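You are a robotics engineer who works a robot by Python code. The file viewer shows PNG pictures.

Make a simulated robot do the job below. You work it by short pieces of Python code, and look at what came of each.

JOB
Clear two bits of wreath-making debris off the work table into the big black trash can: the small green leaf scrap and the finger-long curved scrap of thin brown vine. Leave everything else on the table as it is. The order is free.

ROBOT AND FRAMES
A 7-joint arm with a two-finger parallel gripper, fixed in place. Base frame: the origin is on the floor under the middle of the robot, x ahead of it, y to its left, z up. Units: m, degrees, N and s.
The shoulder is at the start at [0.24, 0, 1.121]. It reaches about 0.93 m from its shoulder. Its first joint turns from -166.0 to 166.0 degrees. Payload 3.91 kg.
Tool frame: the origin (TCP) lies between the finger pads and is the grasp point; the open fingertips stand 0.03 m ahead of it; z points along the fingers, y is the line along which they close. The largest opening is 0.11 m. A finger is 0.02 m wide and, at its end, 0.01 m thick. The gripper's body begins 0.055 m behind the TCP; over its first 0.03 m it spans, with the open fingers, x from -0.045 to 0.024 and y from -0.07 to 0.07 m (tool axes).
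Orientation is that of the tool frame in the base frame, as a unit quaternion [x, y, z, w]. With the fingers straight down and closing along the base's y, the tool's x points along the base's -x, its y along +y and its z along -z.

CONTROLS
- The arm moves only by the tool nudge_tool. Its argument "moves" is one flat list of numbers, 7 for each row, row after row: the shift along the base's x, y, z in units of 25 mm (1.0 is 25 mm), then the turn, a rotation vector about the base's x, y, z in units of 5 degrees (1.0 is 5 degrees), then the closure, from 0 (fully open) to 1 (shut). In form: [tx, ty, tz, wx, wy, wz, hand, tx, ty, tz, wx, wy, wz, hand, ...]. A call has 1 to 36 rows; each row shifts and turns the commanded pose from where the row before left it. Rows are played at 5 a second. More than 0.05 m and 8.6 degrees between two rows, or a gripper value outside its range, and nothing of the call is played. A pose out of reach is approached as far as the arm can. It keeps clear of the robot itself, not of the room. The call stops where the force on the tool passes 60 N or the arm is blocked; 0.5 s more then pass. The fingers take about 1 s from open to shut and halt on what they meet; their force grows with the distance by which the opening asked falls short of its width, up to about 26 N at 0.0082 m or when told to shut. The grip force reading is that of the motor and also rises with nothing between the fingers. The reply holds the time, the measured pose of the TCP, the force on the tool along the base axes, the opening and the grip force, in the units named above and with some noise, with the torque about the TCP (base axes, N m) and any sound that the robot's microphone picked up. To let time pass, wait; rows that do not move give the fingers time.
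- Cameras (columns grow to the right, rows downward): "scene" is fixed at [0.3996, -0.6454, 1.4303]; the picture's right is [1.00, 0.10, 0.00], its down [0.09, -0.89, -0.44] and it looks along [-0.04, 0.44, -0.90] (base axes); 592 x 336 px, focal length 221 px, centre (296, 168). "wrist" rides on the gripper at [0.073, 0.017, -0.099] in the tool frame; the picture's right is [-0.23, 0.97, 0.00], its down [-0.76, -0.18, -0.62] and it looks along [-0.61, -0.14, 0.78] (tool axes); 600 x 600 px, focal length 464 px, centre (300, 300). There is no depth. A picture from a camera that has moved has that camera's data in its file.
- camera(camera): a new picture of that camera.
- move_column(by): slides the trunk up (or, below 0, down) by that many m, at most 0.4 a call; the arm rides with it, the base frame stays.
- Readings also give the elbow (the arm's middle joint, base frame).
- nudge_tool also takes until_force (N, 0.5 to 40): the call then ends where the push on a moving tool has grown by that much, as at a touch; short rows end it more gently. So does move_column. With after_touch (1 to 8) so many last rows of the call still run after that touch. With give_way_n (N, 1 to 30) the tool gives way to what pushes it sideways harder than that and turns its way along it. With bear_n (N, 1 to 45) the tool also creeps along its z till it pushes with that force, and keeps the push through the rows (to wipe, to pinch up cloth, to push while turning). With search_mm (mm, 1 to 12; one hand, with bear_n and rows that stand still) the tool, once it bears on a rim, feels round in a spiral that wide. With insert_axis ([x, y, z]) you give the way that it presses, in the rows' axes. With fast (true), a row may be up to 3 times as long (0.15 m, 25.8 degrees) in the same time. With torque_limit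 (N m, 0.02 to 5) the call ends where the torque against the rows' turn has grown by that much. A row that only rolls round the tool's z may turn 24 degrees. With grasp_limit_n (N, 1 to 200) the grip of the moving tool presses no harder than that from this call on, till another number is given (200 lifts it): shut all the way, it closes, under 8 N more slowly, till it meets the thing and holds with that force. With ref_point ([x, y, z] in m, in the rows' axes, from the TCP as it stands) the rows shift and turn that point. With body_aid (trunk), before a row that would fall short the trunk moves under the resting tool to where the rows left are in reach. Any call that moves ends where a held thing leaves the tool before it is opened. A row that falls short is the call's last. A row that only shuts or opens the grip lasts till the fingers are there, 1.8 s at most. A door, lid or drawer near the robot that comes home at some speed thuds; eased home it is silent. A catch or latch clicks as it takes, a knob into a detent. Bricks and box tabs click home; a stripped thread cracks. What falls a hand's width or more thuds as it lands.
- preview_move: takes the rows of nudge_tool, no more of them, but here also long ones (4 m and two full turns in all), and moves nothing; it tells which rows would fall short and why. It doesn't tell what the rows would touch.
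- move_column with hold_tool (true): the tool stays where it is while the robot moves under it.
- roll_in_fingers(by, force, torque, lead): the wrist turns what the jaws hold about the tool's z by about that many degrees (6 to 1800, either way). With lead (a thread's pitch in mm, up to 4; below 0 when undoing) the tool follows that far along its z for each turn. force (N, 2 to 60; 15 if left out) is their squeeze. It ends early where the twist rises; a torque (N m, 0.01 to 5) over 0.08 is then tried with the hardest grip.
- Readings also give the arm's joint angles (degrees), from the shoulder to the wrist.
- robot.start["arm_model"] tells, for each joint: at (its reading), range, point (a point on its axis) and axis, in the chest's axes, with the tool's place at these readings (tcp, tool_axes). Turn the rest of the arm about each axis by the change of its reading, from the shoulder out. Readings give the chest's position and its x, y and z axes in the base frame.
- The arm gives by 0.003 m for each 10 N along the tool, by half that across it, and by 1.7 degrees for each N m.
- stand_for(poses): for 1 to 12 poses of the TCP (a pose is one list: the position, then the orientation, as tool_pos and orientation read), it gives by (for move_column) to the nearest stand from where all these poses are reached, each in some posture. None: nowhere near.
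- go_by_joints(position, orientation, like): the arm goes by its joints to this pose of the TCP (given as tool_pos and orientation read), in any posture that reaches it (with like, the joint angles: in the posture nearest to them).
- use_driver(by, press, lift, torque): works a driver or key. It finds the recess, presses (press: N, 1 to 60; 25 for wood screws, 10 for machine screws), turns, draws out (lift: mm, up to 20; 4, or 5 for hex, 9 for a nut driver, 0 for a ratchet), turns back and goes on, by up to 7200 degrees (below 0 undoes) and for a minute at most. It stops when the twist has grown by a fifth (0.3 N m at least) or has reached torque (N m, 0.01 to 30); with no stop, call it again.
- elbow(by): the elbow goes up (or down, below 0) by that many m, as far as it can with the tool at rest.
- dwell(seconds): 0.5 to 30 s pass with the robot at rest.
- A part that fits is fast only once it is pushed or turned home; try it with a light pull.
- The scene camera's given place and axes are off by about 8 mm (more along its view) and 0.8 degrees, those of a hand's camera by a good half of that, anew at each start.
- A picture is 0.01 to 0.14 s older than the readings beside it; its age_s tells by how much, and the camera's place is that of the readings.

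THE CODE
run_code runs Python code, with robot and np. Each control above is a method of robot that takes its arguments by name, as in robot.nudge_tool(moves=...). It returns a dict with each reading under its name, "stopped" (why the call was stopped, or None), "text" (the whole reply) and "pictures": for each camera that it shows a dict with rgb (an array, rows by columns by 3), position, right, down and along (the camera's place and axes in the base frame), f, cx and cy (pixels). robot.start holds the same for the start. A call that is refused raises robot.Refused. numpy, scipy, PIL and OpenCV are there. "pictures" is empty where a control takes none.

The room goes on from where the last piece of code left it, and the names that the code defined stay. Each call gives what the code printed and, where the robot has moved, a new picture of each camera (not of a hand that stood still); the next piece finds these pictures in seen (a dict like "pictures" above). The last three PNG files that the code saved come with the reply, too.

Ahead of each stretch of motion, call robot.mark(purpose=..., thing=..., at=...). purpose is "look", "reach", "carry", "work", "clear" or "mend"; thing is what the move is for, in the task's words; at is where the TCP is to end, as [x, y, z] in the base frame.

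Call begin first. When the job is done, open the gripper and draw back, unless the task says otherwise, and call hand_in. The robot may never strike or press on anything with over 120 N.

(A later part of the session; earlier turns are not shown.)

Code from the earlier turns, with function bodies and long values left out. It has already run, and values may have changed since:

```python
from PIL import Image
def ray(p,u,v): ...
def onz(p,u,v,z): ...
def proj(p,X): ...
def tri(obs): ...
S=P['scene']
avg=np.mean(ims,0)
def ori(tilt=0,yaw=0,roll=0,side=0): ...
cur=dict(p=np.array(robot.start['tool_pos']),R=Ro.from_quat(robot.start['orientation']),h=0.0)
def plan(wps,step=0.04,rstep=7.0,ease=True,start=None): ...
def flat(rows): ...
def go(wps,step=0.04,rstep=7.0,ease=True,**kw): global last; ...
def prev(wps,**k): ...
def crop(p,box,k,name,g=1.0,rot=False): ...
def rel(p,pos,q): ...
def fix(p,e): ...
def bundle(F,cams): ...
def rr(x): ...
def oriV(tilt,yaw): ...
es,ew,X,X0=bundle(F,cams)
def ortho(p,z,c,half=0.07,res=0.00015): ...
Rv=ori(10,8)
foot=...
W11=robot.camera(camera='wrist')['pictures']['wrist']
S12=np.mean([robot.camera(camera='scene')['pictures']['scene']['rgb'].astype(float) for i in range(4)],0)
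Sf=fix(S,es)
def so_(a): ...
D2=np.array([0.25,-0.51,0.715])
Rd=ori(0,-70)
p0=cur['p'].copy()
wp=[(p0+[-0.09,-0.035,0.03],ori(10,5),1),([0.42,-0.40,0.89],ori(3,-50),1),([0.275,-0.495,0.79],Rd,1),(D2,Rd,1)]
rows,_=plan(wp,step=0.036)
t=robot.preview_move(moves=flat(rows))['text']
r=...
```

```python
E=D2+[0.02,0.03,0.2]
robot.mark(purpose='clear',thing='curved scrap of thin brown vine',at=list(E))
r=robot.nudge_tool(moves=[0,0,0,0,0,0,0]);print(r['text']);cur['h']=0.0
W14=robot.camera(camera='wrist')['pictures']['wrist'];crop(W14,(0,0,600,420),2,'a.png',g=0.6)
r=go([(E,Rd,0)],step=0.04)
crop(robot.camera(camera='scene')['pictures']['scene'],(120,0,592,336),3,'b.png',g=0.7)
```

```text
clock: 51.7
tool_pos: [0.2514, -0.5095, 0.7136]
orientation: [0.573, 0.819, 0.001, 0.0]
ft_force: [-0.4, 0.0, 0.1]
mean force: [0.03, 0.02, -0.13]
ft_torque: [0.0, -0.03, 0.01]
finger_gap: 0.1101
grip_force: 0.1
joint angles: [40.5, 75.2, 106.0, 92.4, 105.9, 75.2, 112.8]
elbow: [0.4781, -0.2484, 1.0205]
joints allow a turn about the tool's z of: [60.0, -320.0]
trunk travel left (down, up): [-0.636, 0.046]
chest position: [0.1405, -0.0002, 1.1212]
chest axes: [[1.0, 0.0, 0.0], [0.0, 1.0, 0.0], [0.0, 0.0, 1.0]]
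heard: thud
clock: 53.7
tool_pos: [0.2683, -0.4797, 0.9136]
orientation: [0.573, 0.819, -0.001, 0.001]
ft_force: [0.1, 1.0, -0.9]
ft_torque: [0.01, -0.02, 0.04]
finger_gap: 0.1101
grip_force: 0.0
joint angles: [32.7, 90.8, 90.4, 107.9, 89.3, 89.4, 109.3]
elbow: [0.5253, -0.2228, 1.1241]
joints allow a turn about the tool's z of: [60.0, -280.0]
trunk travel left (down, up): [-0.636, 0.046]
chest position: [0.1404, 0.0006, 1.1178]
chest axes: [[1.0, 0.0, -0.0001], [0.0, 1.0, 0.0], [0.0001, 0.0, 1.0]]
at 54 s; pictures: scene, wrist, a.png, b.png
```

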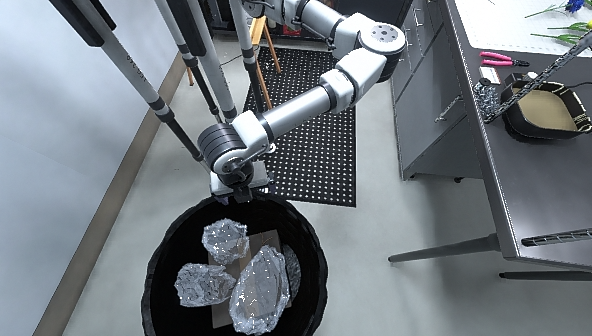

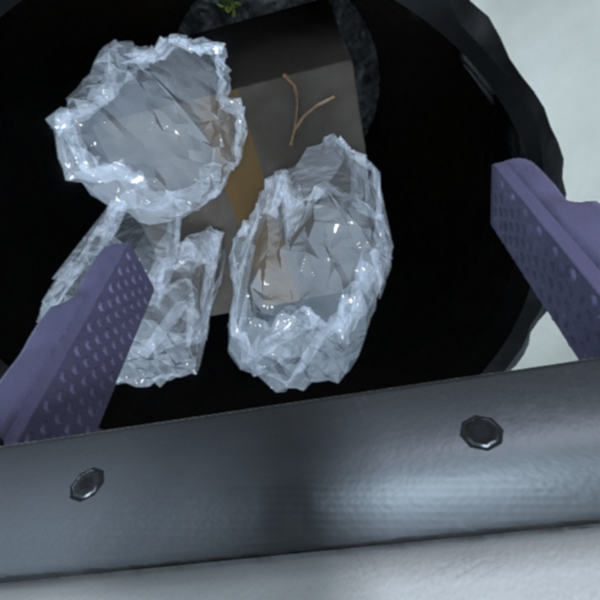

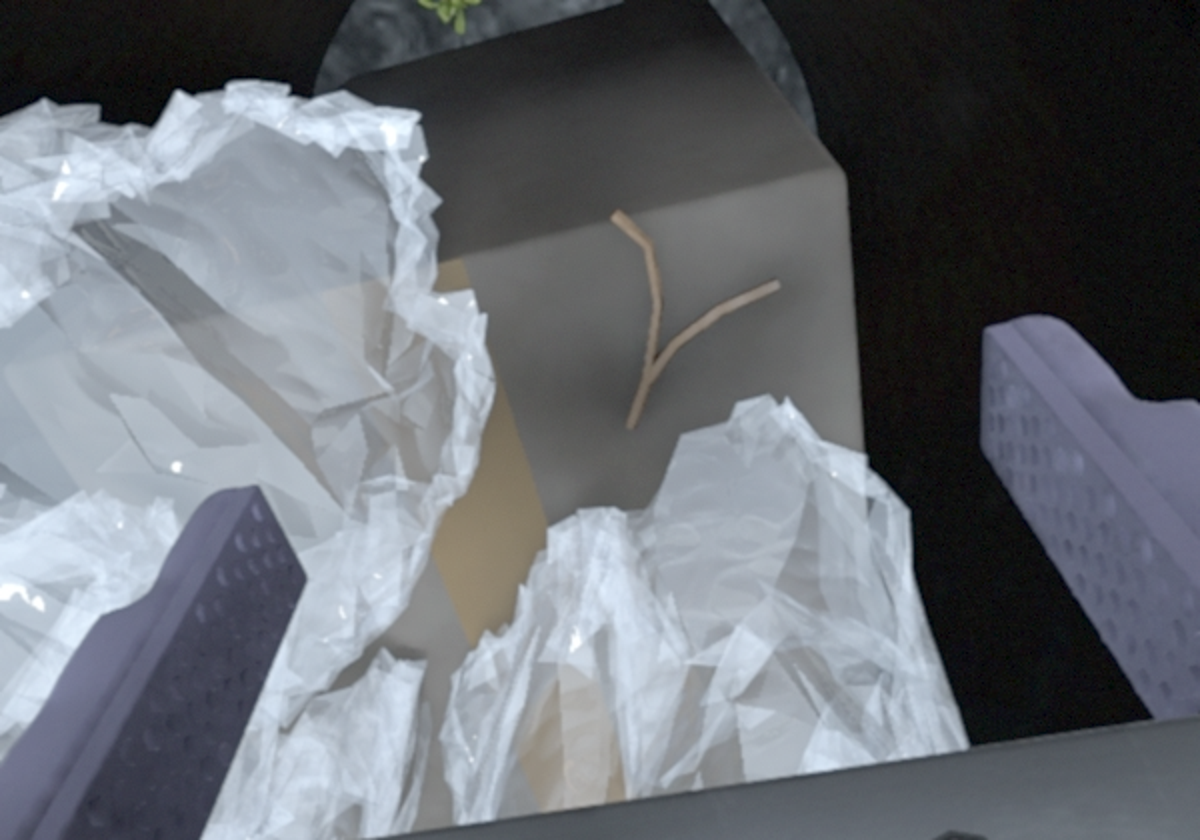

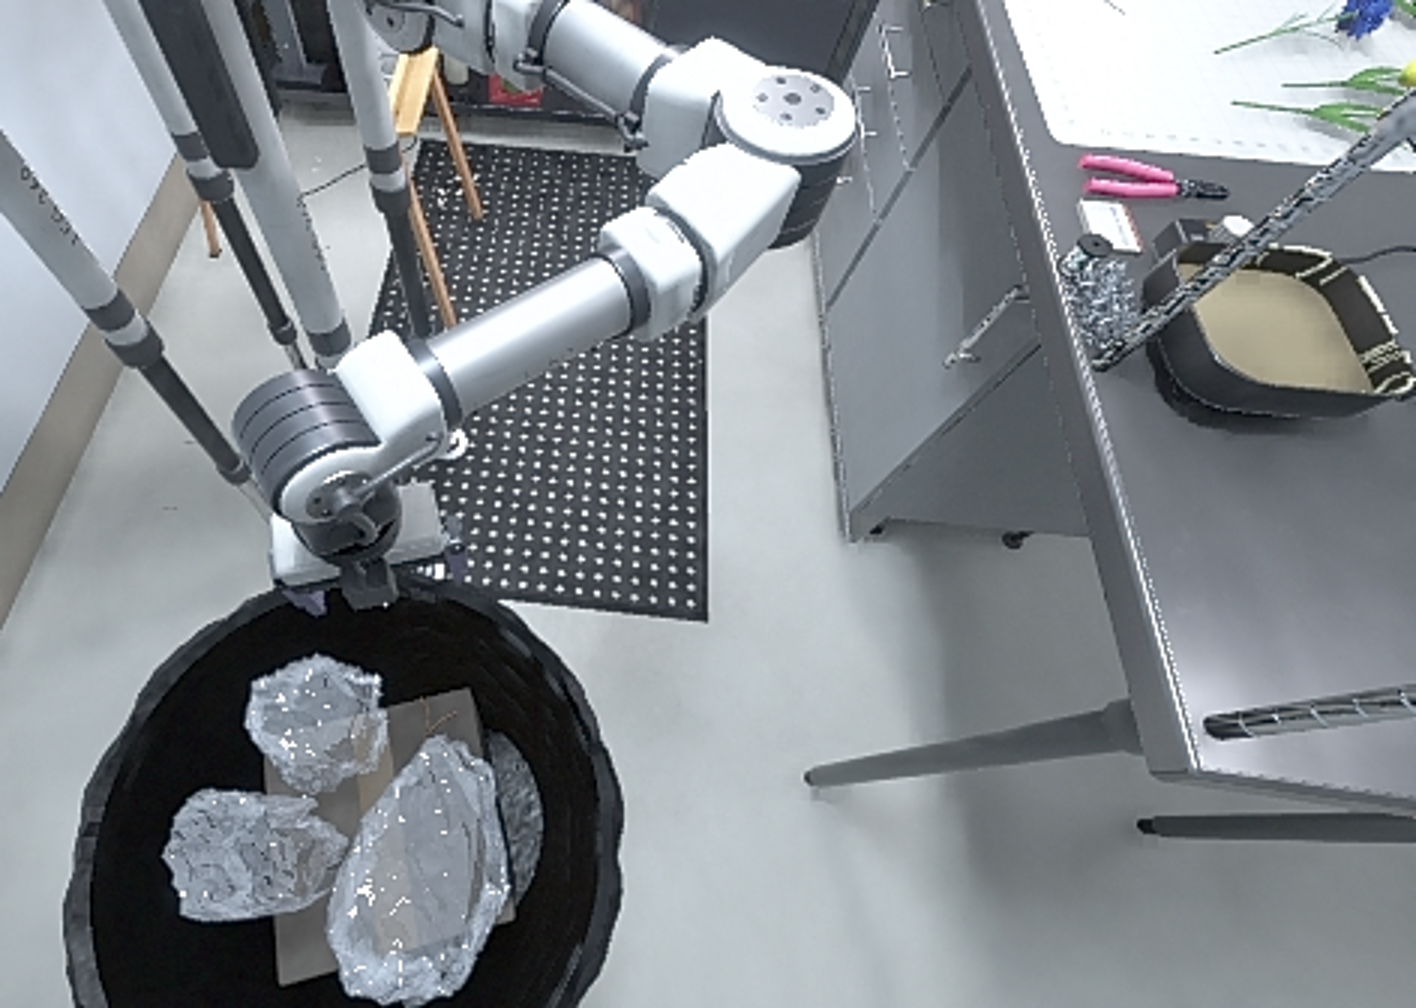

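Request:
hand_in()

```text
Handed in.
```

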